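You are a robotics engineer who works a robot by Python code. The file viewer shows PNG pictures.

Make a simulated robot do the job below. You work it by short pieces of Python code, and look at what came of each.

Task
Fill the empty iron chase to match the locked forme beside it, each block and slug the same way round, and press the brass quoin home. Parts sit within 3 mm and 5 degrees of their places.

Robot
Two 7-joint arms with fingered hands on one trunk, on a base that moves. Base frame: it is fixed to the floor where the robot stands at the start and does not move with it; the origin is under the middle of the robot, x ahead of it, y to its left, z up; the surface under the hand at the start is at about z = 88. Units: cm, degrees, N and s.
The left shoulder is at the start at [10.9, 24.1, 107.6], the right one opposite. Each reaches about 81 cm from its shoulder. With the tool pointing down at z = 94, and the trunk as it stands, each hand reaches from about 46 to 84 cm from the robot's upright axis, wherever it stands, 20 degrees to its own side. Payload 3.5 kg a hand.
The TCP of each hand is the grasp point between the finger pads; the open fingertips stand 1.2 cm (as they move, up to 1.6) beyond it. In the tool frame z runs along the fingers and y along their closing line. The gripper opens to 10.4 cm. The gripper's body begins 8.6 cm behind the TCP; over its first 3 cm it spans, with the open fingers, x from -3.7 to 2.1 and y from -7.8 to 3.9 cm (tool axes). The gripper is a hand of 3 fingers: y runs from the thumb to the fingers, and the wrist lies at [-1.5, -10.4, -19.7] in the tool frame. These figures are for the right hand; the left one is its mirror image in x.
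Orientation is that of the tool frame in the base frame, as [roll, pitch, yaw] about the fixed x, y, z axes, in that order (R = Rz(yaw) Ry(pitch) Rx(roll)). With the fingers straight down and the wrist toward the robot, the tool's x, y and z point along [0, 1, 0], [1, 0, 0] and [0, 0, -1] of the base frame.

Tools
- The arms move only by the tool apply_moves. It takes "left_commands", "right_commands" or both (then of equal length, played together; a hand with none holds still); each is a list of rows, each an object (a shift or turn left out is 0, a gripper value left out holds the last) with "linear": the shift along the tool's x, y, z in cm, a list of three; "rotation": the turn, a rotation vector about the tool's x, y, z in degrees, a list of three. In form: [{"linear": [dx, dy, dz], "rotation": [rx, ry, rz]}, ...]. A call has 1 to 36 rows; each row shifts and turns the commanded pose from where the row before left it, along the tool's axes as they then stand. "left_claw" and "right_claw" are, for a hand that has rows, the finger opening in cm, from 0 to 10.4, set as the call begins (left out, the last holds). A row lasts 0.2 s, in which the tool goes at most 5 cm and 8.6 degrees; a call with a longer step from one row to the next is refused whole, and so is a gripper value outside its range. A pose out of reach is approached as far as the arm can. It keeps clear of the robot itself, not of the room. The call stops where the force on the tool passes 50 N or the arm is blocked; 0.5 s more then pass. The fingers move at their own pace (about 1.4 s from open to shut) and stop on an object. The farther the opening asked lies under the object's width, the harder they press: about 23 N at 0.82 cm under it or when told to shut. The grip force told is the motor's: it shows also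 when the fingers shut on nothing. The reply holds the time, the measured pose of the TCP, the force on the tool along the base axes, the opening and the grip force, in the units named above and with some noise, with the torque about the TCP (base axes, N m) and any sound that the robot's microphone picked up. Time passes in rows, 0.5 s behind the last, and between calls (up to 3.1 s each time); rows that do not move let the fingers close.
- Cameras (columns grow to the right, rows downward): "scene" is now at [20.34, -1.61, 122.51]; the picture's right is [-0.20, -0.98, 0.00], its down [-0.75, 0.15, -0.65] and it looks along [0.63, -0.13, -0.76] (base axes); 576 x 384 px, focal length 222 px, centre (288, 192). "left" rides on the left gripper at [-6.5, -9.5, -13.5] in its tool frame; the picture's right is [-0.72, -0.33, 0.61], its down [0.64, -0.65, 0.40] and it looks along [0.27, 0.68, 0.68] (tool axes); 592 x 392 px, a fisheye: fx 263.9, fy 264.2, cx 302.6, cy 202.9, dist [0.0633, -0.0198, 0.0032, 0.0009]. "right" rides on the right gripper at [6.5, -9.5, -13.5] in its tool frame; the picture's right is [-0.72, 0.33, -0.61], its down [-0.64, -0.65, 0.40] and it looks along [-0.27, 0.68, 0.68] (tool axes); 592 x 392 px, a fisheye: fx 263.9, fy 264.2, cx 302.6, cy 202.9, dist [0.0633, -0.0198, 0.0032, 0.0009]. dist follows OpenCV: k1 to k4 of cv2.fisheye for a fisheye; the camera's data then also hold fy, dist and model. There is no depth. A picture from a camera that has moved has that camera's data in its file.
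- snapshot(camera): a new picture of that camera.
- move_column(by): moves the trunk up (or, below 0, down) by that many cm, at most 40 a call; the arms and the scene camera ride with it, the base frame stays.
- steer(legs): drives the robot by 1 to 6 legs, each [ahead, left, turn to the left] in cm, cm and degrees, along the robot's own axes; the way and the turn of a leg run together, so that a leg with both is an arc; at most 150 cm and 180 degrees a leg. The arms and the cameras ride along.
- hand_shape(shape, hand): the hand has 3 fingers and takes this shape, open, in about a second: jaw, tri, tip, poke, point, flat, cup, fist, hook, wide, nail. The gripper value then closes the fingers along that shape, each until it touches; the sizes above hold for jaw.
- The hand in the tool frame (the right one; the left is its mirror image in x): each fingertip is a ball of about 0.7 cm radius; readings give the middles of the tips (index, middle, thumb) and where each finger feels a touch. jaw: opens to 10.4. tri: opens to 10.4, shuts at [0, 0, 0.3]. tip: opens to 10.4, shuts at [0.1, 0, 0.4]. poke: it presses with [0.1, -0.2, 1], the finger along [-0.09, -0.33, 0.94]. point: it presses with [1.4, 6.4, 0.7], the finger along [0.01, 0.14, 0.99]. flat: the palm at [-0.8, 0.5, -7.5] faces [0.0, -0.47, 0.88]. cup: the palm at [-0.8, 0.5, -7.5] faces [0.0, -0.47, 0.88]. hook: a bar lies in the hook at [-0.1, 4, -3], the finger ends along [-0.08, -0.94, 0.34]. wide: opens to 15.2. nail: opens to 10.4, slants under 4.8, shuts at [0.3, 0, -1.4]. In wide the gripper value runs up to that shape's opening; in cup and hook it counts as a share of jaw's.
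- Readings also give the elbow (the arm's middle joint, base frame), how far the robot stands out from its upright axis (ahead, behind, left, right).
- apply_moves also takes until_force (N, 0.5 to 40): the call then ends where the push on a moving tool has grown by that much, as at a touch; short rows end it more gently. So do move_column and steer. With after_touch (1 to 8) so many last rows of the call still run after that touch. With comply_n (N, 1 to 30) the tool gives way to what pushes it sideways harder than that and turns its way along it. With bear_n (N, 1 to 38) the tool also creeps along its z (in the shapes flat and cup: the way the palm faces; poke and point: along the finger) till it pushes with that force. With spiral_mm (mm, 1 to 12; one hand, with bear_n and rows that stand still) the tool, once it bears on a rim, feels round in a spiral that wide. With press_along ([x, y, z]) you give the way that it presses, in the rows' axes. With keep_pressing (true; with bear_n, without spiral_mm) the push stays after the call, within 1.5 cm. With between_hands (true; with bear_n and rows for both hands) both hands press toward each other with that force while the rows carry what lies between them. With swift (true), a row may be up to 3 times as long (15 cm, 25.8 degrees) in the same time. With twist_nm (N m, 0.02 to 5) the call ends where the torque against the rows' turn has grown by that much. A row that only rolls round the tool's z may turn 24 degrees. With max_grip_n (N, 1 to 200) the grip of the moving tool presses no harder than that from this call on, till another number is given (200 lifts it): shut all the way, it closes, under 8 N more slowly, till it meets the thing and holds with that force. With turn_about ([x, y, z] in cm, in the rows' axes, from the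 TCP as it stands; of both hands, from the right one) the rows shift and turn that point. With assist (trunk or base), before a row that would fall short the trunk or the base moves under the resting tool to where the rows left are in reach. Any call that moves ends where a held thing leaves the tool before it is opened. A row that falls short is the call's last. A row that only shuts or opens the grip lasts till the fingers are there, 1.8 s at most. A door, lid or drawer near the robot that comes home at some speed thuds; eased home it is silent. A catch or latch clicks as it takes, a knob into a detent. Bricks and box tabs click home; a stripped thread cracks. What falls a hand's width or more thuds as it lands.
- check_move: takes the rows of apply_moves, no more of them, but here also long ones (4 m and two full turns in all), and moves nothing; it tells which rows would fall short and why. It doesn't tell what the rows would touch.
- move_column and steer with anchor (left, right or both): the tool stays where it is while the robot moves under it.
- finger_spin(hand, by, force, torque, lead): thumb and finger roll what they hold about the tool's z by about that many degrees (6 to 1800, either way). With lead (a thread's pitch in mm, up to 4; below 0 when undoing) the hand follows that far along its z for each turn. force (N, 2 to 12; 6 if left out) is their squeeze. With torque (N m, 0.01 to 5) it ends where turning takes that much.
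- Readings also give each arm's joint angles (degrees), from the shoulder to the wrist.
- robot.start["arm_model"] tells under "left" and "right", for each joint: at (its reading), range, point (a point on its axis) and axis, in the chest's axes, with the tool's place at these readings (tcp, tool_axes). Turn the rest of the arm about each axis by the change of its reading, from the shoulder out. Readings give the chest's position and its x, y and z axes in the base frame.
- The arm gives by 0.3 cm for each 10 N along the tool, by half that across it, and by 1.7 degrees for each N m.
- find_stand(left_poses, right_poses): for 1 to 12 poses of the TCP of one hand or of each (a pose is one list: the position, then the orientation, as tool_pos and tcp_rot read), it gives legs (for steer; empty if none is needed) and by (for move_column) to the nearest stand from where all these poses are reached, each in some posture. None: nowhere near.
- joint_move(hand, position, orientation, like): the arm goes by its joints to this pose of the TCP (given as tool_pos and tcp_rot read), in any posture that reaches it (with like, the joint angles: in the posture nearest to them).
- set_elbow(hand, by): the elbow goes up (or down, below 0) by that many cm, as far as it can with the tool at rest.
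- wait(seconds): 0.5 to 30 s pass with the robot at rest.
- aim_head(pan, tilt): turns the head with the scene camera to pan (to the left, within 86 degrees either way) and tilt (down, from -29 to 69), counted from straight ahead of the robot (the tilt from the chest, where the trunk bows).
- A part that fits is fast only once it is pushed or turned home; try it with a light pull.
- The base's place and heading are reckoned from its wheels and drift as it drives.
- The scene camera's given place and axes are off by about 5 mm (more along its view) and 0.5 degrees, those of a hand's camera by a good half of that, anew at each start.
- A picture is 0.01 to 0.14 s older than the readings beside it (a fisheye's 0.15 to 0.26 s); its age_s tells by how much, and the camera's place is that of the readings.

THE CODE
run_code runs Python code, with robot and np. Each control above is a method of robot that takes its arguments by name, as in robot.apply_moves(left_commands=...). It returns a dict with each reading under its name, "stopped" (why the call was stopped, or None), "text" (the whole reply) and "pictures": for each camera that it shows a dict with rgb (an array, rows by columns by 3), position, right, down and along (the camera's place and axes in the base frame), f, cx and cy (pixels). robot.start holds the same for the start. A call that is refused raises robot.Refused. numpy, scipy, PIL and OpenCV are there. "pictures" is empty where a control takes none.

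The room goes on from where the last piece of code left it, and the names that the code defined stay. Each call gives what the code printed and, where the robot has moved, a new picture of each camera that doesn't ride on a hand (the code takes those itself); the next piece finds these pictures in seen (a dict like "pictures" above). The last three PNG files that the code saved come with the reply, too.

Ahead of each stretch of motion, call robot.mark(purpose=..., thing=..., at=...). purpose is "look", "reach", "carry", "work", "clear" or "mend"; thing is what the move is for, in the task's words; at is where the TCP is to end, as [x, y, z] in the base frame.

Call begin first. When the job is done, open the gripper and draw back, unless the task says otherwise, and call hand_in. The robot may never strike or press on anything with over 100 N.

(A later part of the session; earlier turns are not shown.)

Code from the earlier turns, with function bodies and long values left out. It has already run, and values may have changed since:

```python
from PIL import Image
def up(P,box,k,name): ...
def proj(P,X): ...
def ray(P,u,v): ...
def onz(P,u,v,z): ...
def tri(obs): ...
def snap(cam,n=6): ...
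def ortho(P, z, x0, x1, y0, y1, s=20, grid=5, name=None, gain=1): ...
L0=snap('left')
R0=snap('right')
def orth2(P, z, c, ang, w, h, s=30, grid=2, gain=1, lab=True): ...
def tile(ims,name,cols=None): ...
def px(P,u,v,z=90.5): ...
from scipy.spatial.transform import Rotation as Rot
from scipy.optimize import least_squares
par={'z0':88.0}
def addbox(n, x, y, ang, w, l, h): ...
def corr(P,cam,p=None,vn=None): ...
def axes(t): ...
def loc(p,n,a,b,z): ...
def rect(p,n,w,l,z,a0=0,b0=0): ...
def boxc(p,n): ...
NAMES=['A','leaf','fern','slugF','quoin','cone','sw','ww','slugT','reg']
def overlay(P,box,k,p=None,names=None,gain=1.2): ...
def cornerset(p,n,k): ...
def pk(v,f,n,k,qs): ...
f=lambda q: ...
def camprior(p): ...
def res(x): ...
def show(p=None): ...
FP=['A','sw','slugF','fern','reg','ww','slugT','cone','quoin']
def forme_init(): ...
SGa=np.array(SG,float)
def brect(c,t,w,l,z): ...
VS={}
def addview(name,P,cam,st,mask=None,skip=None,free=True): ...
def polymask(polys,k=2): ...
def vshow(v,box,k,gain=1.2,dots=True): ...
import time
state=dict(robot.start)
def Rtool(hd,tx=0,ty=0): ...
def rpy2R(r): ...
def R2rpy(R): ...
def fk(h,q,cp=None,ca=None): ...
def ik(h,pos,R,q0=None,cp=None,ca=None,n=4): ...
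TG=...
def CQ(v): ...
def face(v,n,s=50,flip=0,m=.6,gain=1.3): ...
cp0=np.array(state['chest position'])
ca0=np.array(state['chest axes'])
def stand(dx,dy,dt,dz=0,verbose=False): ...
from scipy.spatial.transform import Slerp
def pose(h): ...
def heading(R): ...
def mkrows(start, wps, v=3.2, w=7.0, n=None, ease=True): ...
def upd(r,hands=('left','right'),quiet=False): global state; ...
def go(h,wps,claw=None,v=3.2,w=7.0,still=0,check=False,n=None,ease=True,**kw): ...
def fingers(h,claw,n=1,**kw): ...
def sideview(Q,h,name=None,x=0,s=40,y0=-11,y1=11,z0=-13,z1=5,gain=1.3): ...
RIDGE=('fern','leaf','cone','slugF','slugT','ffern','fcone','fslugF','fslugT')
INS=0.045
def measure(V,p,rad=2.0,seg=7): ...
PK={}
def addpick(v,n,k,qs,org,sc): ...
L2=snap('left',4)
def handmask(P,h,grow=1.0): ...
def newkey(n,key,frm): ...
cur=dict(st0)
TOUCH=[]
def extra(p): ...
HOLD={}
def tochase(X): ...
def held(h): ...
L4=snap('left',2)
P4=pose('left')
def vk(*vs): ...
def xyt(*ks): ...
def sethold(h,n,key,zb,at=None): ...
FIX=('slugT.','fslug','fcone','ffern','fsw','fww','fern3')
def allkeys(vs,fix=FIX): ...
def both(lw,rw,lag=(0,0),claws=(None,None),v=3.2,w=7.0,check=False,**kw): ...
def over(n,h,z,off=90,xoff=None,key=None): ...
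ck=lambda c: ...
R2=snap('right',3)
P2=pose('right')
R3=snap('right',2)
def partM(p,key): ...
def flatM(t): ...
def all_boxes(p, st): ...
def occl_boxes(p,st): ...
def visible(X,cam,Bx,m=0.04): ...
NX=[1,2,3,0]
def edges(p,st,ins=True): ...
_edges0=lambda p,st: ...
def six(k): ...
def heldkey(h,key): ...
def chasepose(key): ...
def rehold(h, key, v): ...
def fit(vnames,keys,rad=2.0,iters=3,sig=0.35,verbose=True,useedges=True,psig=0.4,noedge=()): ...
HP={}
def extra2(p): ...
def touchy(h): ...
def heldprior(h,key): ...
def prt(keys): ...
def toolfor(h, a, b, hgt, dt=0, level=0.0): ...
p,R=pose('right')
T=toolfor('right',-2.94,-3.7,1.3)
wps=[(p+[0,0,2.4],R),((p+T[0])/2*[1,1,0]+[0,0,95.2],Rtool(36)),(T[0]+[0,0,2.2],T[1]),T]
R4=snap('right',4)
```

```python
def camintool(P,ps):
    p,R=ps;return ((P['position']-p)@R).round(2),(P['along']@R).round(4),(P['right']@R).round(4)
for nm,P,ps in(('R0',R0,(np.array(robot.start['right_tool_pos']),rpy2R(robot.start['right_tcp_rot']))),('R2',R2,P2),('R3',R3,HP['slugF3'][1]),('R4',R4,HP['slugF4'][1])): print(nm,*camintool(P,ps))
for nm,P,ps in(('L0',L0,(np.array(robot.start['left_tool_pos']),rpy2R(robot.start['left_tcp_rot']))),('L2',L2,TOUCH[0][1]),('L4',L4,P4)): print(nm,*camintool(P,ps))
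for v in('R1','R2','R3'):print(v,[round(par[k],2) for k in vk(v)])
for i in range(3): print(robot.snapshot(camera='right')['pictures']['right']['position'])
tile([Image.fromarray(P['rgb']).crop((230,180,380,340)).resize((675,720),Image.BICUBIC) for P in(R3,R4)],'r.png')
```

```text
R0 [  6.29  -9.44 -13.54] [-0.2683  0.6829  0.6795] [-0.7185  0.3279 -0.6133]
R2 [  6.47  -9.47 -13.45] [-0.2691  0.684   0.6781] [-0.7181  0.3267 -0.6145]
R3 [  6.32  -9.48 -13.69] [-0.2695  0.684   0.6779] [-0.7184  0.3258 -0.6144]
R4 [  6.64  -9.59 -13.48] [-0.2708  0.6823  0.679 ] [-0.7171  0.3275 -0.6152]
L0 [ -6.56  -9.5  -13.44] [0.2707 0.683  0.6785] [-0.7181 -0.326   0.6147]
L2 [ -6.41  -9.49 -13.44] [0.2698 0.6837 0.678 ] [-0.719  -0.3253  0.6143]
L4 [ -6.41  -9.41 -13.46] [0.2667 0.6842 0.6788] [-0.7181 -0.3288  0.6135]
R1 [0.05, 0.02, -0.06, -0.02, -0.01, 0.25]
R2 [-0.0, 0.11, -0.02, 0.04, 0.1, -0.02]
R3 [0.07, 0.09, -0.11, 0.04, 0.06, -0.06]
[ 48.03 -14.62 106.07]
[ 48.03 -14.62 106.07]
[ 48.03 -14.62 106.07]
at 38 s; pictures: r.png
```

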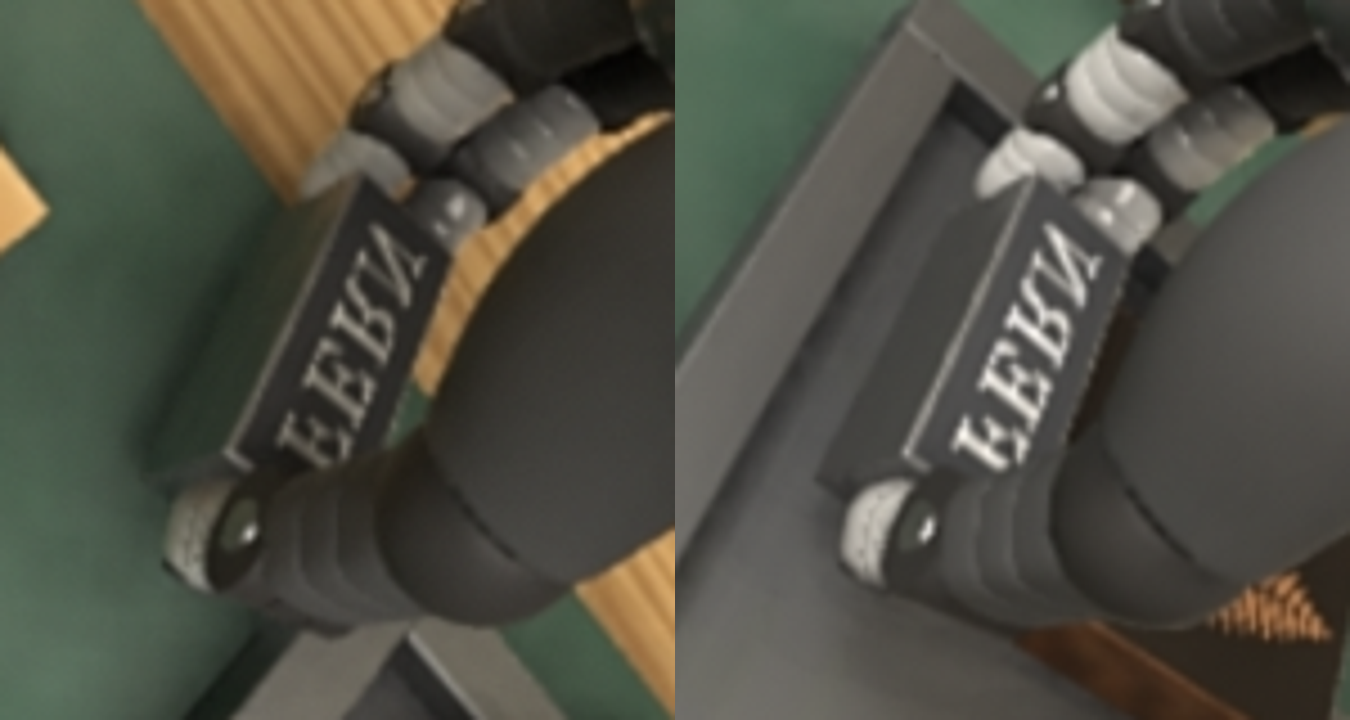

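```python
def _rc(h):
    s=1 if h=='right' else -1;al=np.array([-.2693*s,.6834,.6786]);ri=np.array([-.7181,.327*s,-.6143*s]);M=np.stack([ri,np.cross(al,ri),al],1);U,_,Vt=np.linalg.svd(M);return U@Vt
RC={h:_rc(h) for h in('left','right')};C0={'right':np.array([6.5,-9.5,-13.5]),'left':np.array([-6.5,-9.5,-13.5])}
def posefrom(P,h):
    M=np.stack([P['right'],P['down'],P['along']],1);U,_,Vt=np.linalg.svd(M);R=U@Vt@RC[h].T;return P['position']-R@C0[h],R
_pc={}
def pose(h):
    k=(h,state['time'])
    if k not in _pc: _pc[k]=posefrom(robot.snapshot(camera=h)['pictures'][h],h)
    return _pc[k][0].copy(),_pc[k][1].copy()
print(pose('right')[0],R2rpy(pose('right')[1]),state['right_tool_pos'],state['right_tcp_rot'],fk('right',state['right_joint angles'])[0])
TOUCH[:]=[('fern1',posefrom(L2,'left'),.07),('slugF2',posefrom(R2,'right'),-.245)]
HP.clear();HP['slugF4']=('slugF',pose('right'),touchy('right'),1.78-2.33*.6)
PK.clear()
HOLD['right'].update(p=np.array([-.25,-.18,1.78]));heldkey('right','slugF4')
addpick('R4','slugF','t',[(925,545),(843,722)],(0,40),3);addpick('R4','slugF','b',[(783,740)],(0,40),3)
addpick('R4','cone','t',[(181,501),(64,718),(350,866),(441,636)],(0,40),3)
addpick('R4','quoin','t',[(283,364),(329,433),(708,241),(672,192)],(0,40),3)
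fit(['R4'],six('slugF4')+vk('R4')+xyt('cone','quoin'),rad=2.5,iters=2,noedge=('slugF','cone','quoin'));prt(six('slugF4')+vk('R4')+xyt('cone','quoin'))
PK['R4']=PK['R4'][:3]
vs=['S0','L0','R0','L1','L2','L3','L6','L8','R1','R2','R4']
for v in('R1','R2'): VS[v]['st']['slugF']=('slugF1' if v=='R1' else 'slugF2','mat')
VS['R1']['st']['slugF']=('slugF','mat')
def allkeys(vs,fix=FIX):
    used={k for v in vs for k,_ in VS[v]['st'].values()};out=[]
    for k in par:
        a,_,b=k.partition('.')
        if a in VS and a not in vs: continue
        if b in('x','y','t','dz','ra','rb') and a not in used and a not in('ch','fo'): continue
        if k.startswith(fix) or k=='fern5.dz': continue
        out.append(k)
    return out
t0=time.time();fit(vs,allkeys(vs),rad=1.5,iters=2);show();print(time.time()-t0,chasepose('slugF4'),chasepose('fern5'))
vshow('R4',(0,40,392,392),3).save('r.png')
```

```text
[57.06197364 -7.5411506  92.53990971] [179.98257257  -0.29226344 162.172451  ] [57.2, -7.47, 92.56] [179.9, -0.4, 162.2] [57.04843929 -7.51390389 92.6939409 ]
R4:262/0.17
slugF4.x=57.27(0.05) slugF4.y=-7.80(0.04) slugF4.t=-19.82(0.45) slugF4.dz=1.18(0.06) slugF4.ra=-1.31(0.95) slugF4.rb=-2.81(0.63) R4.0=-0.18(0.02) R4.1=0.02(0.03) R4.2=0.12(0.03) R4.3=0.08(0.07) R4.4=0.02(0.07) R4.5=-0.15(0.05) cone.x=44.81(0.02) cone.y=-12.50(0.02) cone.t=-93.25(0.18) quoin.x=46.16(0.02) quoin.y=-1.87(0.03) quoin.t=60.54(0.17)
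S0:263/0.13 L0:209/0.13 R0:254/0.12 L1:155/0.01 L2:159/0.02 L3:240/0.13 L6:352/0.13 L8:340/0.12 R1:197/0.12 R2:222/0.09 R4:259/0.12
A [71.18, 9.46, 74.21, 2.34, 11.97, 1.83]
leaf [64.06, 6.83, -18.7, 5.54, 4.43, 2.32]
fern [55.53, 15.33, 83.07, 5.54, 8.0, 2.32]
slugF [71.06, -1.17, -90.92, 5.55, 2.35, 2.32]
quoin [46.2, -1.9, 60.81, 1.88, 11.94, 2.08]
cone [44.83, -12.47, -93.43, 5.52, 4.42, 2.32]
sw [44.49, -21.1, -46.93, 5.54, 1.53, 1.83]
ww [40.77, -27.48, -18.91, 5.54, 4.44, 1.83]
slugT [37.7, -33.65, -9.8, 5.54, 3.1, 2.33]
reg [35.0, -27.92, 75.62, 1.35, 11.97, 1.83]
{'z0': 89.07, 'ch.x': 59.98, 'ch.y': -11.39, 'ch.t': -18.65, 'W': 17.16, 'H': 12.14, 'rim': 1.44, 'hr': 1.43, 'hf': 0.41, 'fo.x': 52.12, 'fo.y': -34.64, 'fo.t': -18.58, 'scene.0': -0.1, 'scene.1': -0.29, 'scene.2': -0.22, 'scene.3': -0.13, 'scene.4': -0.13, 'scene.5': -0.05, 'left.0': 0.13, 'left.1': 0.07, 'left.2': 0.6, 'left.3': 0.14, 'left.4': -0.17, 'left.5': -0.23, 'right.0': -0.35, 'right.1': -0.12, 'right.2': -0.53, 'right.3': 0.39, 'right.4': -0.27, 'right.5': 0.01, 'fA.a': -7.29, 'fA.b': -0.01, 'fsw.a': -3.13, 'fsw.b': -5.19, 'fslugF.a': -3.13, 'fslugF.b': -3.22, 'ffern.a': -3.13, 'ffern.b': 1.98, 'freg.a': 0.1, 'freg.b': 0.02, 'fww.a': 3.54, 'fww.b': -3.73, 'fslugT.a': 3.54, 'fslugT.b': 0.05, 'fcone.a': 3.54, 'fcone.b': 3.8, 'fquoin.a': 7.57, 'fquoin.b': -0.14, 'L1.0': -0.01, 'L1.1': 0.03, 'L1.2': 0.04, 'L1.3': 0.04, 'L1.4': -0.01, 'L1.5': 0.02, 'fern1.x': 55.54, 'fern1.y': 15.45, 'fern1.t': 83.45, 'L2.0': -0.02, 'L2.1': -0.05, 'L2.2': 0.02, 'L2.3': 0.0, 'L2.4': -0.0, 'L2.5': -0.1, 'fern2.x': 57.31, 'fern2.y': 11.16, 'fern2.t': 61.15, 'L3.0': 0.01, 'L3.1': 0.01, 'L3.2': -0.01, 'L3.3': -0.03, 'L3.4': 0.06, 'L3.5': -0.09, 'fern3.x': 57.27, 'fern3.y': 11.14, 'fern3.t': 61.12, 'L4.0': -0.03, 'L4.1':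 -0.02, 'L4.2': -0.07, 'L4.3': -0.14, 'L4.4': 0.09, 'L4.5': 0.08, 'fern4.x': 62.31, 'fern4.y': -9.01, 'fern4.t': -18.43, 'fern4.dz': 2.0, 'L6.0': -0.06, 'L6.1': 0.06, 'L6.2': -0.02, 'L6.3': -0.15, 'L6.4': 0.07, 'L6.5': -0.05, 'fern5.x': 62.88, 'fern5.y': -9.28, 'fern5.t': -18.01, 'fern5.dz': 0.0, 'L8.0': -0.02, 'L8.1': -0.1, 'L8.2': -0.05, 'L8.3': 0.02, 'L8.4': 0.15, 'L8.5': 0.0, 'R1.0': 0.04, 'R1.1': -0.05, 'R1.2': -0.09, 'R1.3': -0.08, 'R1.4': 0.03, 'R1.5': 0.25, 'S7.0': 0.0, 'S7.1': 0.0, 'S7.2': 0.0, 'S7.3': 0.0, 'S7.4': 0.0, 'S7.5': 0.0, 'slugF1.x': 71.07, 'slugF1.y': -1.18, 'slugF1.t': -90.78, 'slugF2.x': 70.89, 'slugF2.y': -1.14, 'slugF2.t': -91.73, 'R2.0': -0.02, 'R2.1': 0.03, 'R2.2': -0.05, 'R2.3': -0.02, 'R2.4': 0.13, 'R2.5': -0.08, 'slugF3.x': 71.1, 'slugF3.y': -1.25, 'slugF3.t': -91.6, 'slugF3.dz': 0.69, 'slugF3.ra': -0.96, 'slugF3.rb': 0.61, 'R3.0': 0.07, 'R3.1': 0.09, 'R3.2': -0.11, 'R3.3': 0.04, 'R3.4': 0.06, 'R3.5': -0.06, 'slugF4.x': 57.19, 'slugF4.y': -7.83, 'slugF4.t': -19.87, 'slugF4.dz': 1.29, 'slugF4.ra': -1.91, 'slugF4.rb': -2.89, 'R4.0': -0.04, 'R4.1': -0.0, 'R4.2': 0.08, 'R4.3': 0.05, 'R4.4': 0.02, 'R4.5': -0.09}
59.31702375411987 (array([-2.48, -3.79]), 'turn -1.22', 'dz 1.29 ra -1.9 rb -2.9') (array([-2.92,  2.06]), 'turn 0.64', 'dz 0.00 ra 0.0 rb 0.0')
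at 38 s; pictures: r.png
```

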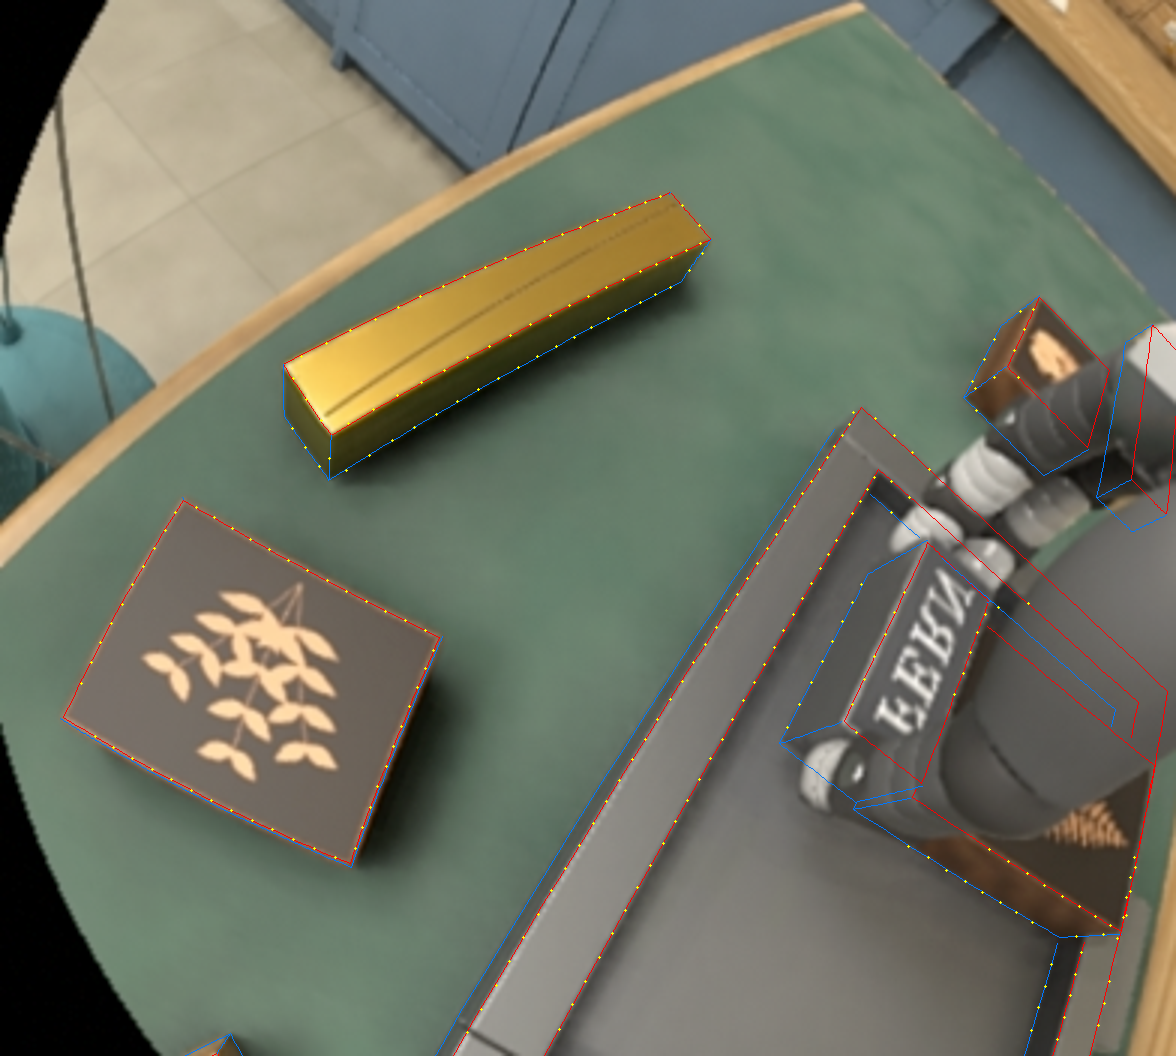

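```python
def relmove(h,da,db,dz,dt=0,frm=None):
    p,R=frm or pose(h);A,B=axes(par['ch.t']);c=p+R@HOLD[h]['p'] if h in HOLD else p;Rz=Rot.from_euler('z',dt,degrees=True).as_matrix()
    return c+Rz@(p-c)+da*A+db*B+[0,0,dz],Rz@R
T=relmove('right',-.35,.35,-1.55,1.5)
robot.mark(purpose='carry',thing='FERN slug',at=relmove('right',-.35,.65,-1.3,1.5)[0].tolist())
T0=relmove('right',-.35,.35,-.8,1.5)
go('right',[T0,T],n=7,ease=False,until_force=2.5);print(held('right'),pose('right')[0])
go('right',[relmove('right',0,.6,0.03)],n=6,ease=False,until_force=3);print(held('right'),pose('right')[0])
R5=snap('right',3);up(R5,(230,150,392,370),5,'r.png')
```

```text
t 40.4 stopped: stopped in row 7 (right hand): the force on the tool changed by as much as was asked; the commanded pose now lies on the row's line, as far along as the tool got chest [8.98, -0.02, 108.11]
right [57.53876702 -7.22436122 91.24401178] hd 73.39 rot [-179.9, -0.4, 163.3] F [0.8, -0.4, -1.2] T [0.04, -0.04, -0.02] open 4.5 grip 23.6 
   tips [[0.59, 3.04, 0.48], [-0.91, 3.09, 0.41], [-0.09, -3.41, 0.29]] q [101.4, 33.4, -79.2, 88.0, 100.1, -64.2, -21.1]
  > right_touch: [[0.58, 2.65, 0.35], [-0.97, 2.61, 0.35], [0.04, -2.88, 0.24]]
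  > right joints allow a turn about the tool's z of: [190.0, -70.0]
  > stopped in row 7 (right hand): the force on the tool changed by as much as was asked; the commanded pose now lies on the row's line, as far along as the tool got
(array([-3.  , -3.41, -0.01]), np.float64(1.5)) [57.53876702 -7.22436122 91.24401178]
t 41.9 stopped: None chest [8.95, -0.02, 108.11]
right [57.98745778 -7.47811407 91.17883856] hd 73.29 rot [-179.9, -0.4, 163.3] F [-1.4, 0.8, -0.9] T [0.05, -0.02, 0.0] open 4.47 grip 23.3 
   tips [[0.59, 3.04, 0.48], [-0.91, 3.09, 0.41], [0.1, -3.41, 0.27]] q [101.3, 33.0, -79.0, 86.5, 100.4, -64.6, -22.3]
  > right_touch: [[0.55, 2.67, 0.46], [-0.97, 2.64, 0.44], [0.08, -2.84, 0.32]]
  > right joints allow a turn about the tool's z of: [190.0, -70.0]
(array([-2.9 , -2.9 , -0.08]), np.float64(1.4)) [57.98745778 -7.47811407 91.17883856]
at 42 s; pictures: scene, r.png
```

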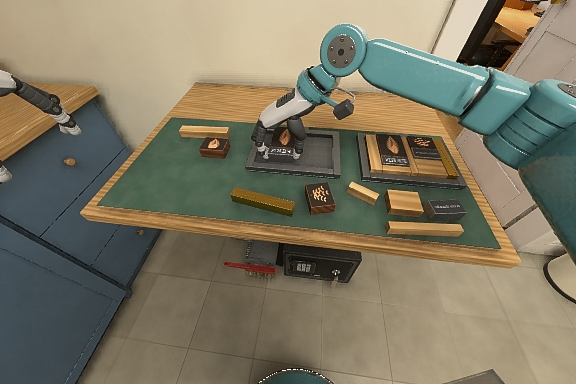

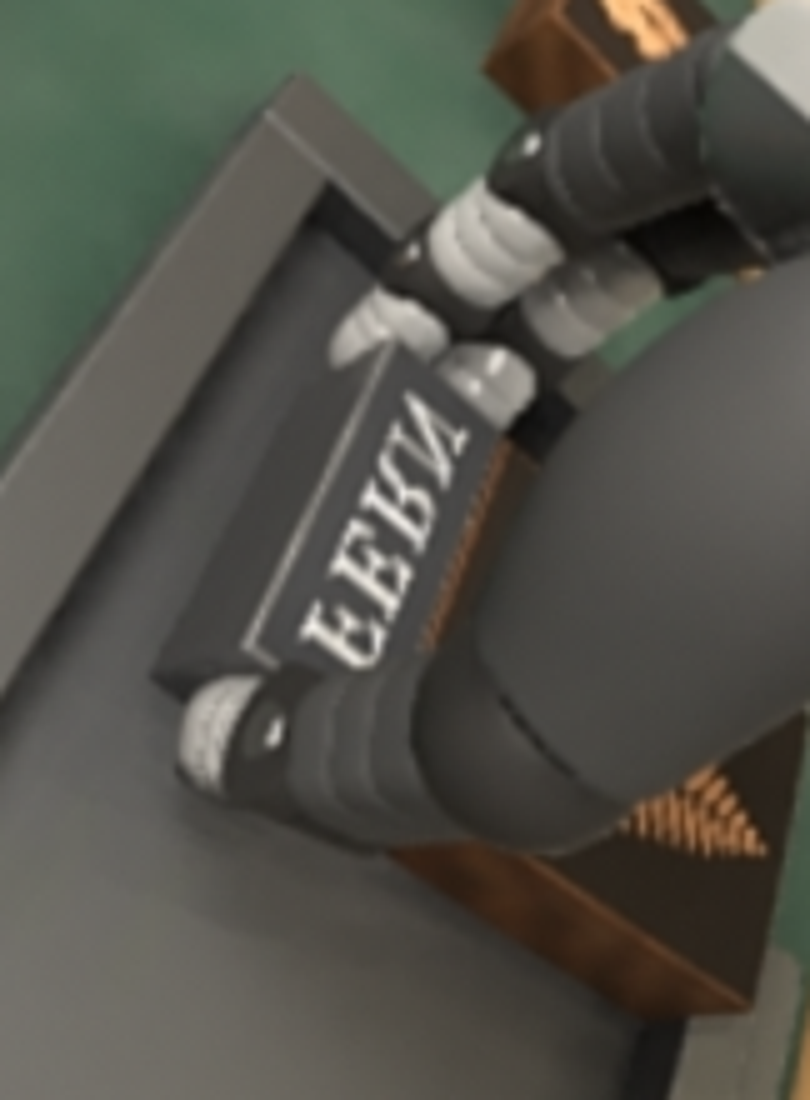

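```python
p,R=pose('right')
robot.mark(purpose='clear',thing='FERN slug',at=(p+[0,0,5]).tolist())
heldkey('right','slugF5');[par.pop('slugF5.'+k) for k in('ra','rb','dz')]
fingers('right',6.8)
go('right',[(p+[0,0,5],R)],v=2.2)
R6=snap('right',4);S8=snap('scene',4);addview('R6',R6,'right',cur,handmask(R6,'right',.9))
fit(['R6'],xyt('slugF5')+vk('R6'),rad=3,iters=2);fit(['R6'],xyt('slugF5','fern5')+vk('R6'),rad=1.3,iters=2);print(chasepose('slugF5'),chasepose('fern5'));prt(vk('R6'))
vshow('R6',(100,150,420,392),4).save('r.png')
plan=[('sw','right',90),('cone','right',90),('slugT','right',90),('ww','right',90),('reg','right',0),('A','left',-180),('quoin','right',0)]
def stand(dx,dy,dt,dz=0,verbose=False):
    Rz=Rot.from_euler('z',dt,degrees=True).as_matrix();cp=Rz@cp0+[dx,dy,dz];ca=ca0@Rz.T;out=[]
    for n,h,off in plan:
        a=ik(h,loc(par,n,0,0,90.8),Rtool(par[n+'.t']+off),q0=[70,40,-50,70,50,-50,40],cp=cp,ca=ca,n=1)
        b=ik(h,loc(par,'ch',*TG[n],92),Rtool(par['ch.t']+off%180),q0=[70,40,-50,70,50,-50,40],cp=cp,ca=ca,n=1)
        out.append('%s %d/%d'%(n,a[2]-10*a[1],b[2]-10*b[1]))
    print((dx,dy,dt,dz),' '.join(out))
for c in[(2.5,2,-18),(4,0,-18),(3,0,-20),(2,0,-24),(4,3,-20)]: stand(*c)
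```

```text
t 43.1 stopped: None chest [8.97, -0.02, 108.11]
right [57.96281676 -7.55279582 91.13445915] hd 73.29 rot [-179.9, -0.4, 163.3] F [0.4, 0.0, -0.3] T [-0.01, 0.01, 0.0] open 6.97 grip 0.0 
   tips [[0.64, 4.12, 0.38], [-1.11, 4.1, 0.35], [-0.01, -4.27, 0.23]] q [101.3, 32.9, -79.0, 86.4, 100.5, -64.7, -22.4]
  > left_mean force: [-0.03, 0.09, -0.18]
  > right_mean force: [-0.92, 0.5, -0.33]
  > right joints allow a turn about the tool's z of: [190.0, -70.0]
t 44.4 stopped: None chest [8.97, -0.02, 108.11]
right [57.99590605 -7.35674199 96.15201341] hd 73.38 rot [-179.9, -0.4, 163.3] F [0.4, -0.4, -0.6] T [0.04, -0.02, 0.0] open 6.98 grip 0.0 
   tips [[0.64, 4.12, 0.38], [-1.11, 4.1, 0.35], [0.07, -4.21, 0.33]] q [105.7, 31.5, -76.0, 84.2, 102.9, -70.1, -21.2]
  > right joints allow a turn about the tool's z of: [180.0, -60.0]
R6:275/0.12
R6:282/0.08
(array([-2.93, -3.1 ]), 'turn 0.33', 'dz 0.00 ra 0.0 rb 0.0') (array([-2.92,  2.05]), 'turn 0.74', 'dz 0.00 ra 0.0 rb 0.0')
R6.0=0.05(0.02) R6.1=0.03(0.03) R6.2=-0.07(0.02) R6.3=0.02(0.07) R6.4=-0.01(0.06) R6.5=-0.18(0.04)
(2.5, 2, -18, 0) sw 21/31 cone 17/29 slugT 33/36 ww 29/41 reg 19/26 A 25/35 quoin 36/36
(4, 0, -18, 0) sw 17/30 cone 15/31 slugT 27/37 ww 24/41 reg 14/24 A 27/31 quoin 34/35
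(3, 0, -20, 0) sw 22/25 cone 19/23 slugT 31/31 ww 28/36 reg 18/21 A 26/30 quoin 30/34
(2, 0, -24, 0) sw 29/17 cone 26/3 slugT 37/20 ww 35/27 reg 24/13 A 26/28 quoin 24/27
(4, 3, -20, 0) sw 20/31 cone 15/29 slugT 33/36 ww 29/41 reg 18/26 A 28/32 quoin 35/36
at 44 s; pictures: scene, r.png
```

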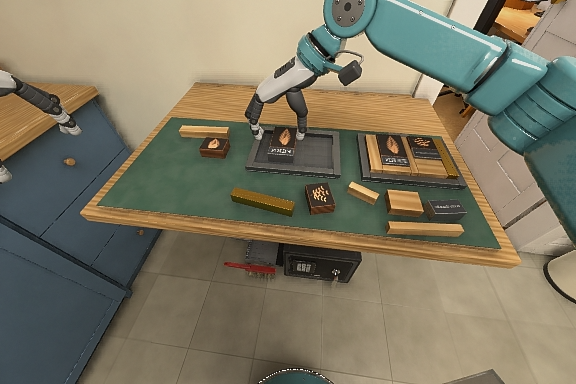

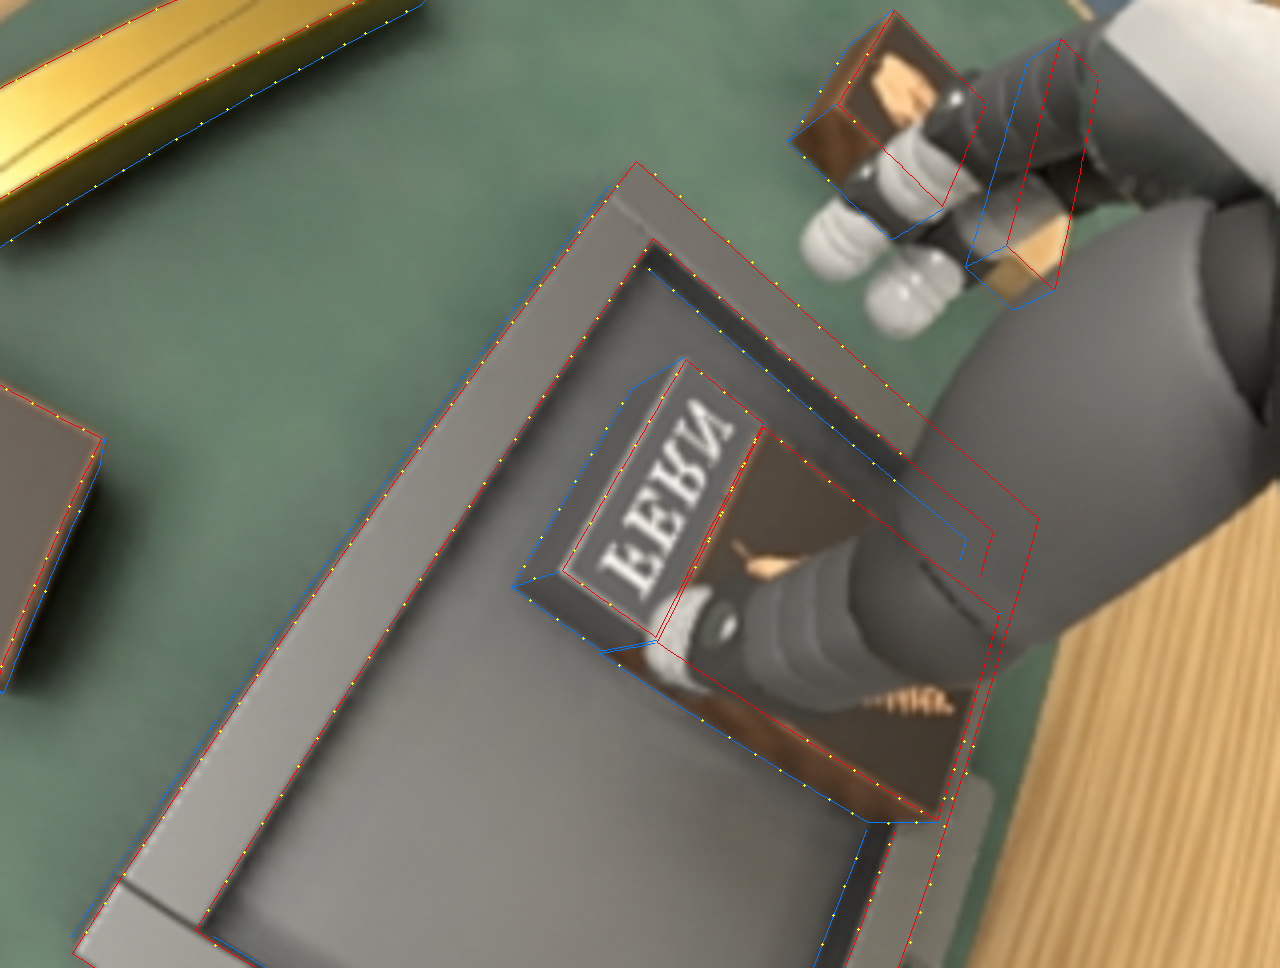

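```python
robot.mark(purpose='reach',thing='small wood spacer',at=[55.3,-23.0,96.2])
upd(robot.steer(legs=[[2.5,2,-18]]))
print(state['robot x, y, heading'],state['stands out'])
S9=snap('scene',4);R7=snap('right',4);L9=snap('left',4)
up(S9,(0,0,576,384),2,'s.png');up(R7,(0,0,592,392),2,'r.png');up(L9,(0,0,592,392),2,'l.png')
```

```text
t 46.0 stopped: None chest [11.33, -1.17, 108.04]
left [ 60.75738974  12.24917292 102.84958146] hd -43.26 rot [-179.9, 0.2, 46.8] F [0.0, 0.0, -0.6] T [0.01, -0.01, -0.03] open 9.16 grip 0.0 
   tips [[-0.63, 5.19, 0.39], [1.09, 5.17, 0.44], [0.03, -5.33, 0.28]] q [128.6, 68.7, -89.0, 112.5, 94.6, -73.5, 21.3]
right [ 55.76753226 -23.3320349   96.18739558] hd 55.42 rot [-179.9, -0.3, 145.4] F [0.1, -1.0, 0.3] T [0.07, -0.03, 0.0] open 6.98 grip 0.1 
   tips [[0.64, 4.12, 0.38], [-1.11, 4.1, 0.35], [0.07, -4.21, 0.33]] q [105.8, 31.5, -76.0, 84.2, 102.9, -70.1, -21.1]
[2.64, 1.84, -18.0] [62.6, 24.0, 57.6, 44.7]
at 46 s; pictures: scene, s.png, r.png, l.png
```

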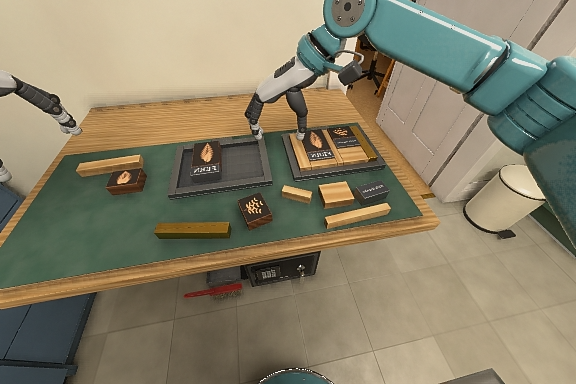

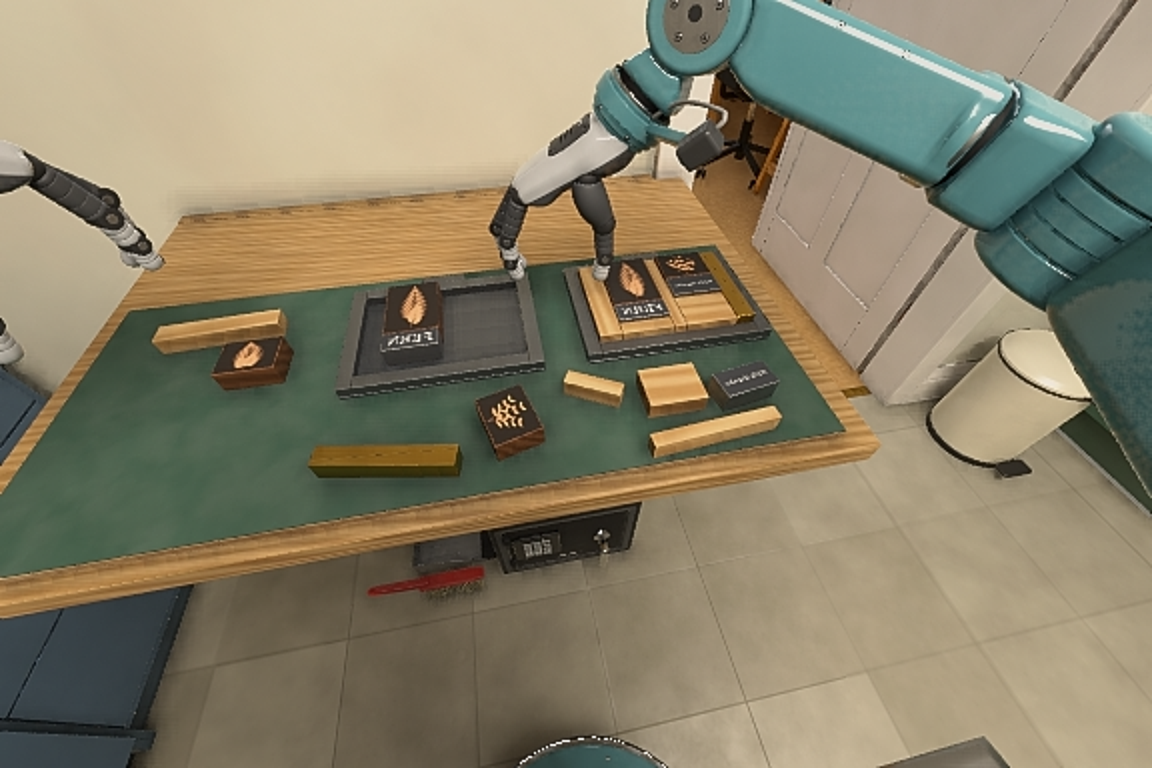

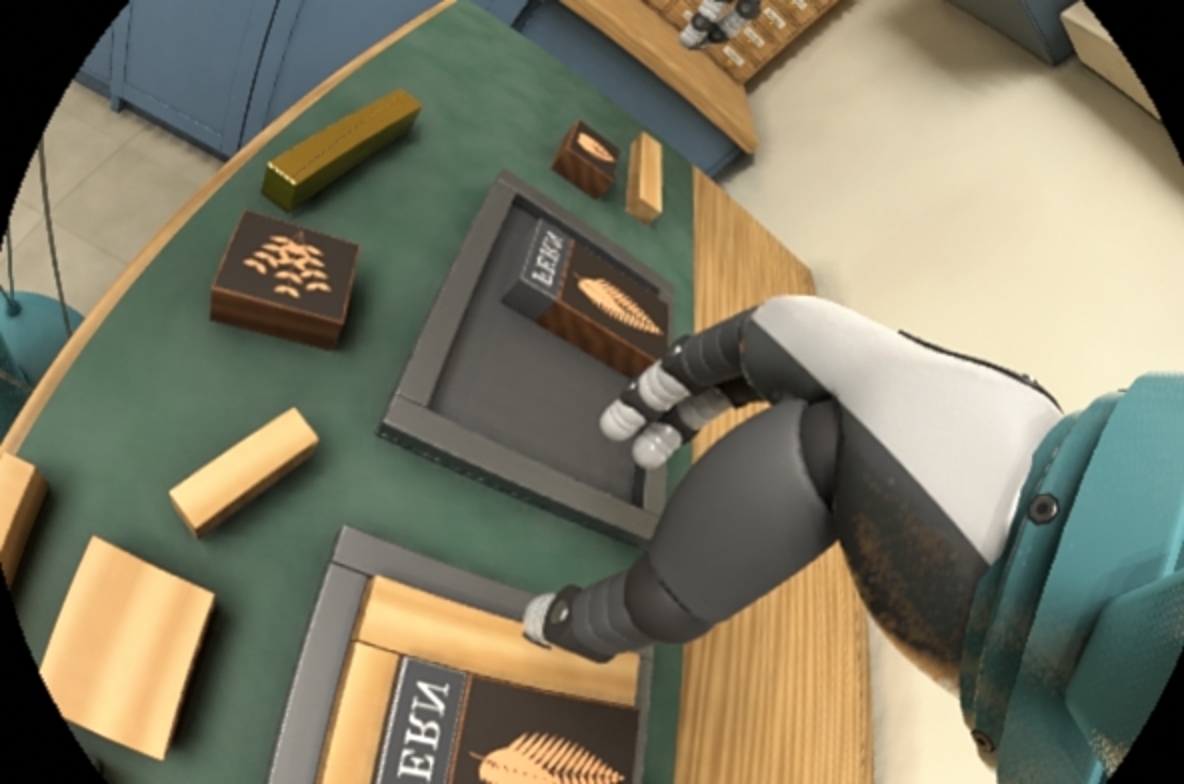

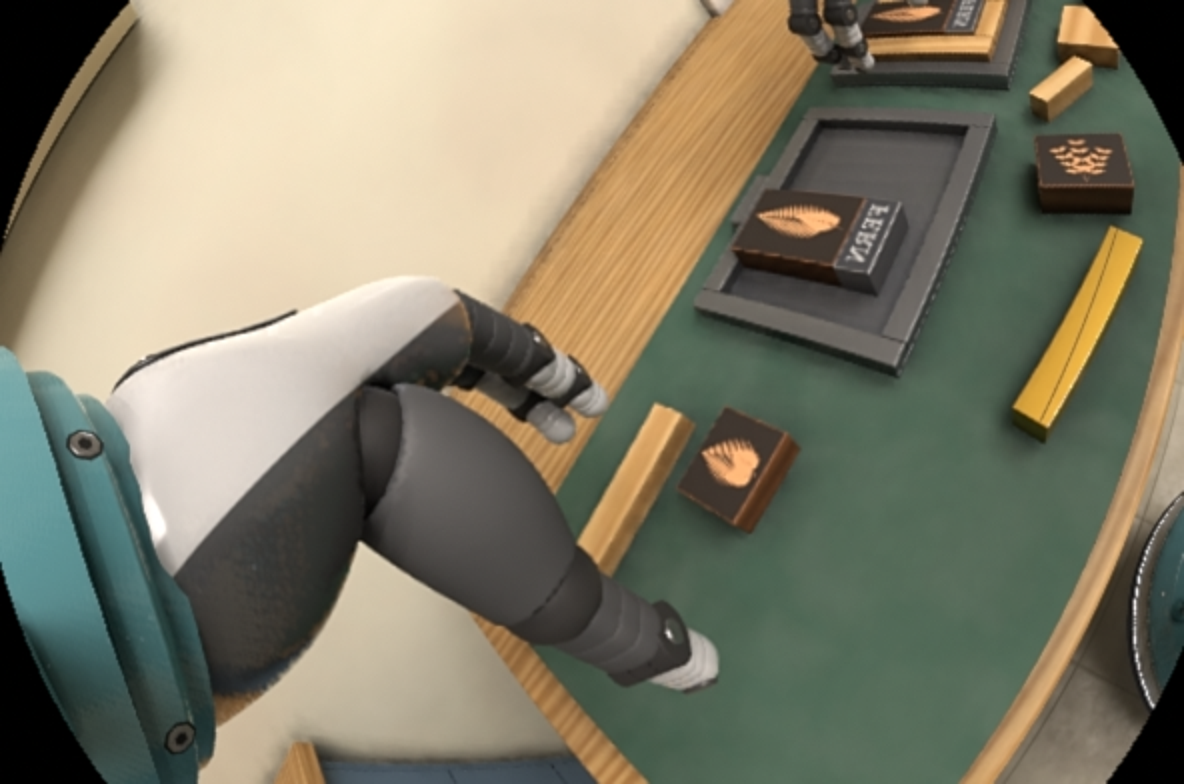

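```python
_corr0=corr
def corr(P,cam,p=None,vn=None):
    p=p or par;Q=_corr0(P,cam,p,vn)
    if P.get('G'):
        Rz=Rot.from_euler('z',p['G.t'],degrees=True).as_matrix();c=np.array([55,-12,0.])
        Q['position']=Rz@(Q['position']-c)+c+[p['G.x'],p['G.y'],0]
        for k in('right','down','along'):Q[k]=Rz@Q[k]
    return Q
par.update({'G.x':0.,'G.y':0.,'G.t':0.})
for P in(S9,R7,L9):P['G']=True
mS=np.zeros((384,576),bool);mS[:142,240:315]=True
mL9=handmask(L9,'left',.9);mL9[:40,385:470]=True
addview('S9',S9,'scene',cur,mS);addview('R7',R7,'right',cur,handmask(R7,'right',.9));addview('L9',L9,'left',cur,mL9)
PK.clear();HP.clear()
g=['G.x','G.y','G.t']
fit(['S9','R7','L9'],g,rad=4,iters=2);prt(g);fit(['S9','R7','L9'],g+vk('S9','R7','L9'),rad=2,iters=2);prt(g+vk('S9','R7','L9'))
vshow('R7',(0,30,360,392),3).save('r.png');vshow('S9',(60,110,400,250),4).save('s.png')
```

```text
S9:241/0.37 R7:395/0.31 L9:282/0.64
G.x=-0.02(0.01) G.y=-0.08(0.00) G.t=-0.31(0.02)
S9:243/0.12 R7:418/0.24 L9:274/0.13
G.x=0.01(0.04) G.y=-0.09(0.04) G.t=-0.23(0.07) S9.0=-0.01(0.04) S9.1=-0.03(0.05) S9.2=0.00(0.04) S9.3=-0.06(0.06) S9.4=0.07(0.06) S9.5=0.02(0.06) R7.0=-0.08(0.04) R7.1=0.01(0.04) R7.2=-0.09(0.02) R7.3=0.11(0.04) R7.4=-0.06(0.05) R7.5=-0.01(0.07) L9.0=0.09(0.05) L9.1=0.02(0.04) L9.2=-0.03(0.03) L9.3=-0.03(0.05) L9.4=0.05(0.07) L9.5=0.16(0.07)
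at 46 s; pictures: r.png, s.png
```

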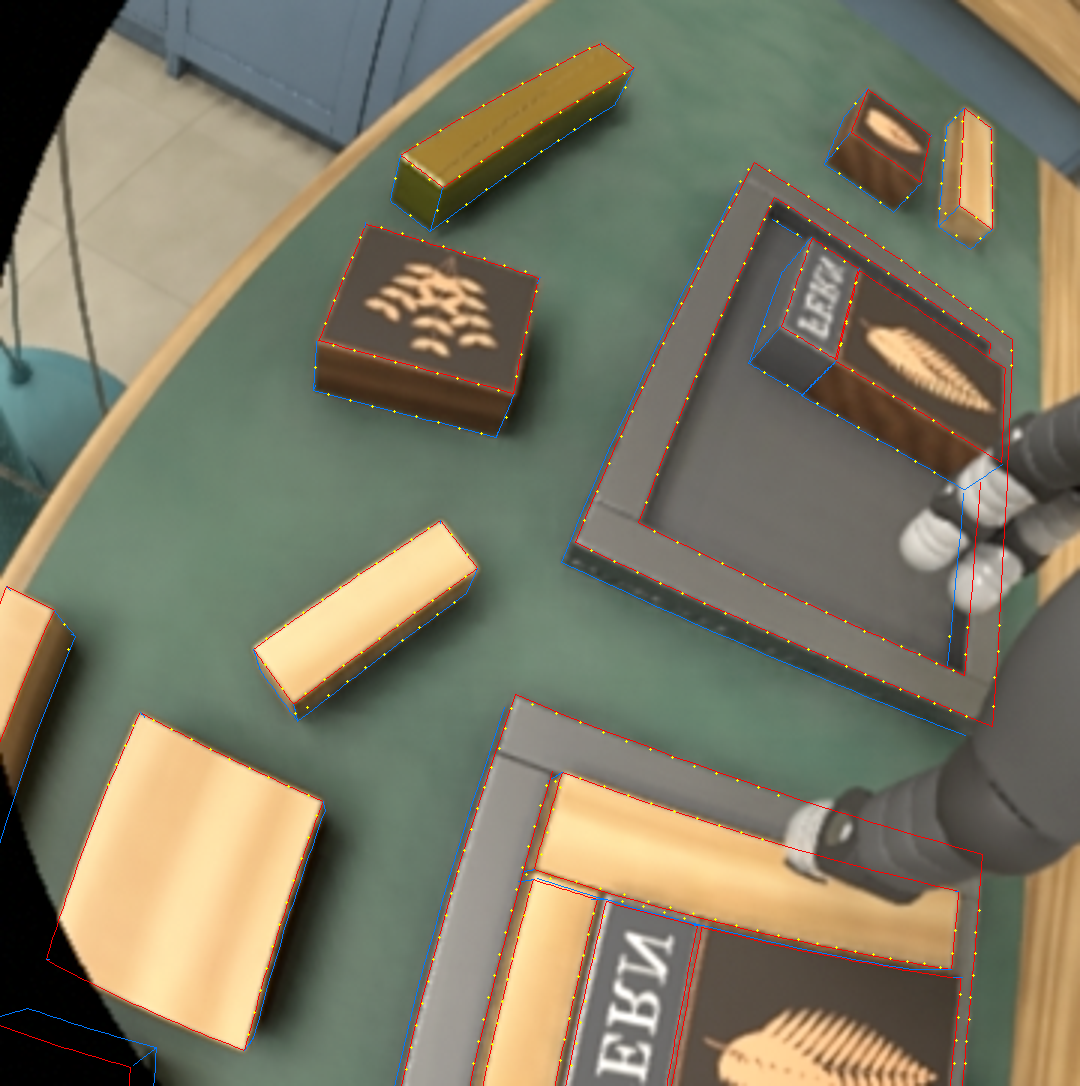

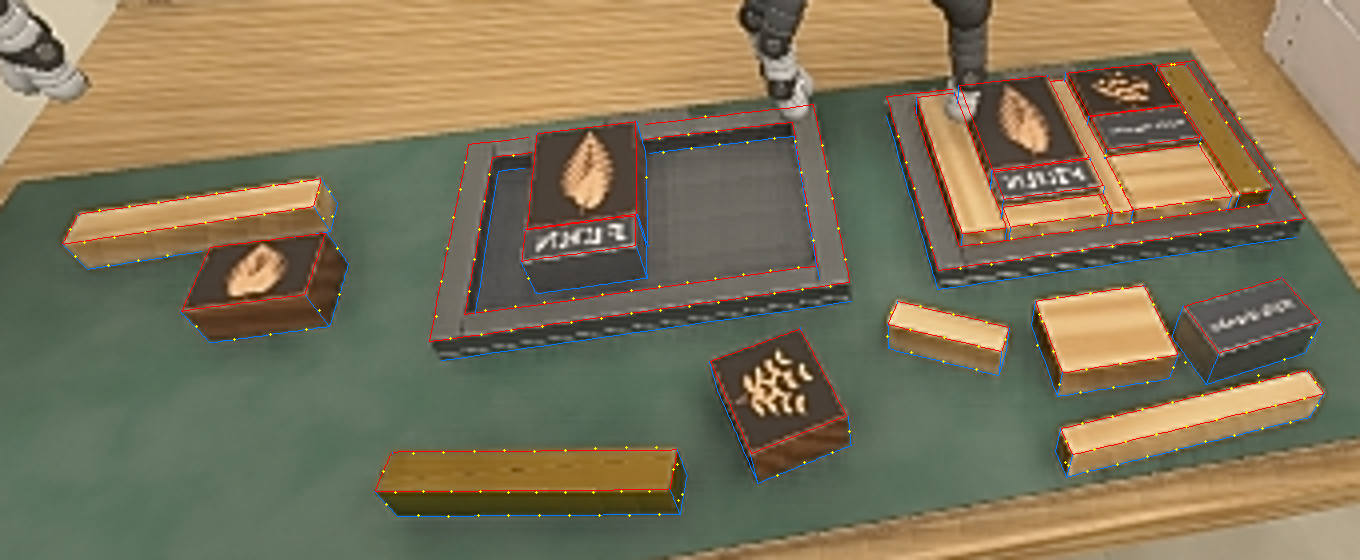

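```python
def bake():
    Rz=Rot.from_euler('z',par['G.t'],degrees=True).as_matrix();c=np.array([55,-12,0.]);g=np.array([par['G.x'],par['G.y'],0]);f=lambda X:Rz.T@(X-c-g)+c
    for V in VS.values():
        P=V['P']
        if P.get('G'): P['G']=False
        else:
            P['position']=f(P['position'])
            for k in('right','down','along'):P[k]=Rz.T@P[k]
    for k in [k[:-2] for k in par if k.endswith('.t') and k!='G.t']:
        X=f(np.array([par[k+'.x'],par[k+'.y'],0]));par[k+'.x'],par[k+'.y']=float(X[0]),float(X[1]);par[k+'.t']-=par['G.t']
    TOUCH[:]=[(k,(f(p),Rz.T@R),y) for k,(p,R),y in TOUCH]
    par.update({'G.x':0.,'G.y':0.,'G.t':0.})
bake()
for k in('fsw','fslugF','ffern'):par[k+'.a']=-3.35
par['ffern.b']=2.0;par['fslugF.b']=-3.2
vs=['S0','L0','R0','L1','L2','L3','L6','L8','R1','R2','R4','R6','S9','R7','L9']
FIX=('slugT.','fslugT','fcone','fww','fern3','G.')
t0=time.time();fit(vs,allkeys(vs,FIX),rad=2,iters=1);fit(vs,allkeys(vs,FIX),rad=1.3,iters=1);print(time.time()-t0)
def show2():
    for n in NAMES: k=cur[n][0];print(n,[round(par[k+'.'+c],2) for c in 'xyt'],[round(par[n+'.'+c],2) for c in 'wlh'],chasepose(k) if cur[n][1]=='ch' else '')
    print({k:round(v,2) for k,v in par.items() if k.split('.')[0] in('z0','ch','fo','W','H','rim','hr','hf','left','right','scene') or k[-2:] in('.a','.b')})
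show2()
for v in vs: 
    if v+'.0' in par: print(v,[round(par[k],2) for k in vk(v)])
up(R7,(120,250,350,392),6,'r.png')
```

```text
S0:257/0.15 L0:191/0.14 R0:252/0.15 L1:155/0.06 L2:159/0.06 L3:240/0.13 L6:359/0.14 L8:341/0.14 R1:199/0.11 R2:222/0.08 R4:262/0.10 R6:283/0.11 S9:245/0.13 R7:413/0.12 L9:276/0.13
S0:264/0.15 L0:210/0.10 R0:273/0.15 L1:155/0.06 L2:158/0.06 L3:239/0.16 L6:343/0.16 L8:332/0.17 R1:198/0.08 R2:220/0.07 R4:264/0.07 R6:282/0.08 S9:253/0.15 R7:411/0.10 L9:278/0.09
89.72283506393433
A [71.04, 9.63, 74.53] [2.34, 11.95, 1.83] 
leaf [63.95, 6.98, -18.39] [5.53, 4.43, 2.31] 
fern [62.85, -9.14, -17.65] [5.54, 8.0, 2.33] (array([-2.92,  2.05]), 'turn 0.69', 'dz 0.00 ra 0.0 rb 0.0')
slugF [57.97, -7.51, -17.82] [5.55, 2.36, 2.32] (array([-2.93, -3.09]), 'turn 0.52', 'dz 0.00 ra 0.0 rb 0.0')
quoin [46.14, -1.83, 61.12] [1.89, 11.94, 2.05] 
cone [44.83, -12.42, -93.09] [5.51, 4.41, 2.32] 
sw [44.52, -21.02, -46.97] [5.53, 1.52, 1.83] 
ww [40.82, -27.43, -18.49] [5.53, 4.43, 1.83] 
slugT [37.77, -33.62, -9.57] [5.54, 3.1, 2.33] 
reg [35.07, -27.89, 75.88] [1.33, 11.95, 1.83] 
{'z0': 89.09, 'ch.x': 59.98, 'ch.y': -11.27, 'ch.t': -18.34, 'W': 17.16, 'H': 12.15, 'rim': 1.44, 'hr': 1.41, 'hf': 0.39, 'fo.x': 52.23, 'fo.y': -34.56, 'fo.t': -18.29, 'scene.0': -0.03, 'scene.1': -0.3, 'scene.2': -0.21, 'scene.3': -0.14, 'scene.4': -0.21, 'scene.5': -0.1, 'left.0': 0.11, 'left.1': 0.07, 'left.2': 0.61, 'left.3': 0.08, 'left.4': -0.18, 'left.5': -0.29, 'right.0': -0.36, 'right.1': -0.11, 'right.2': -0.52, 'right.3': 0.43, 'right.4': -0.26, 'right.5': -0.02, 'fA.a': -7.3, 'fA.b': 0.02, 'fsw.a': -3.43, 'fsw.b': -5.2, 'fslugF.a': -3.46, 'fslugF.b': -3.18, 'ffern.a': -3.45, 'ffern.b': 2.04, 'freg.a': 0.13, 'freg.b': 0.01, 'fww.a': 3.54, 'fww.b': -3.73, 'fslugT.a': 3.54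, 'fslugT.b': 0.05, 'fcone.a': 3.54, 'fcone.b': 3.8, 'fquoin.a': 7.54, 'fquoin.b': -0.09}
L1 [-0.01, 0.02, 0.04, 0.04, 0.02, 0.01]
L2 [-0.02, -0.05, 0.02, 0.0, 0.0, -0.11]
L3 [0.02, 0.0, -0.01, -0.02, 0.06, -0.09]
L6 [-0.07, 0.03, -0.02, -0.09, 0.05, -0.05]
L8 [-0.03, -0.11, -0.05, 0.04, 0.13, 0.01]
R1 [0.02, -0.04, -0.07, -0.08, 0.04, 0.29]
R2 [-0.04, 0.04, -0.04, -0.01, 0.12, -0.04]
R4 [-0.03, -0.01, 0.1, 0.05, 0.04, -0.06]
R6 [0.07, 0.03, -0.04, 0.01, 0.0, -0.15]
S9 [0.01, -0.03, -0.0, -0.05, 0.06, 0.03]
R7 [-0.05, 0.04, -0.03, 0.03, -0.01, -0.02]
L9 [0.06, 0.03, -0.02, -0.02, 0.05, 0.13]
at 46 s; pictures: r.png
```

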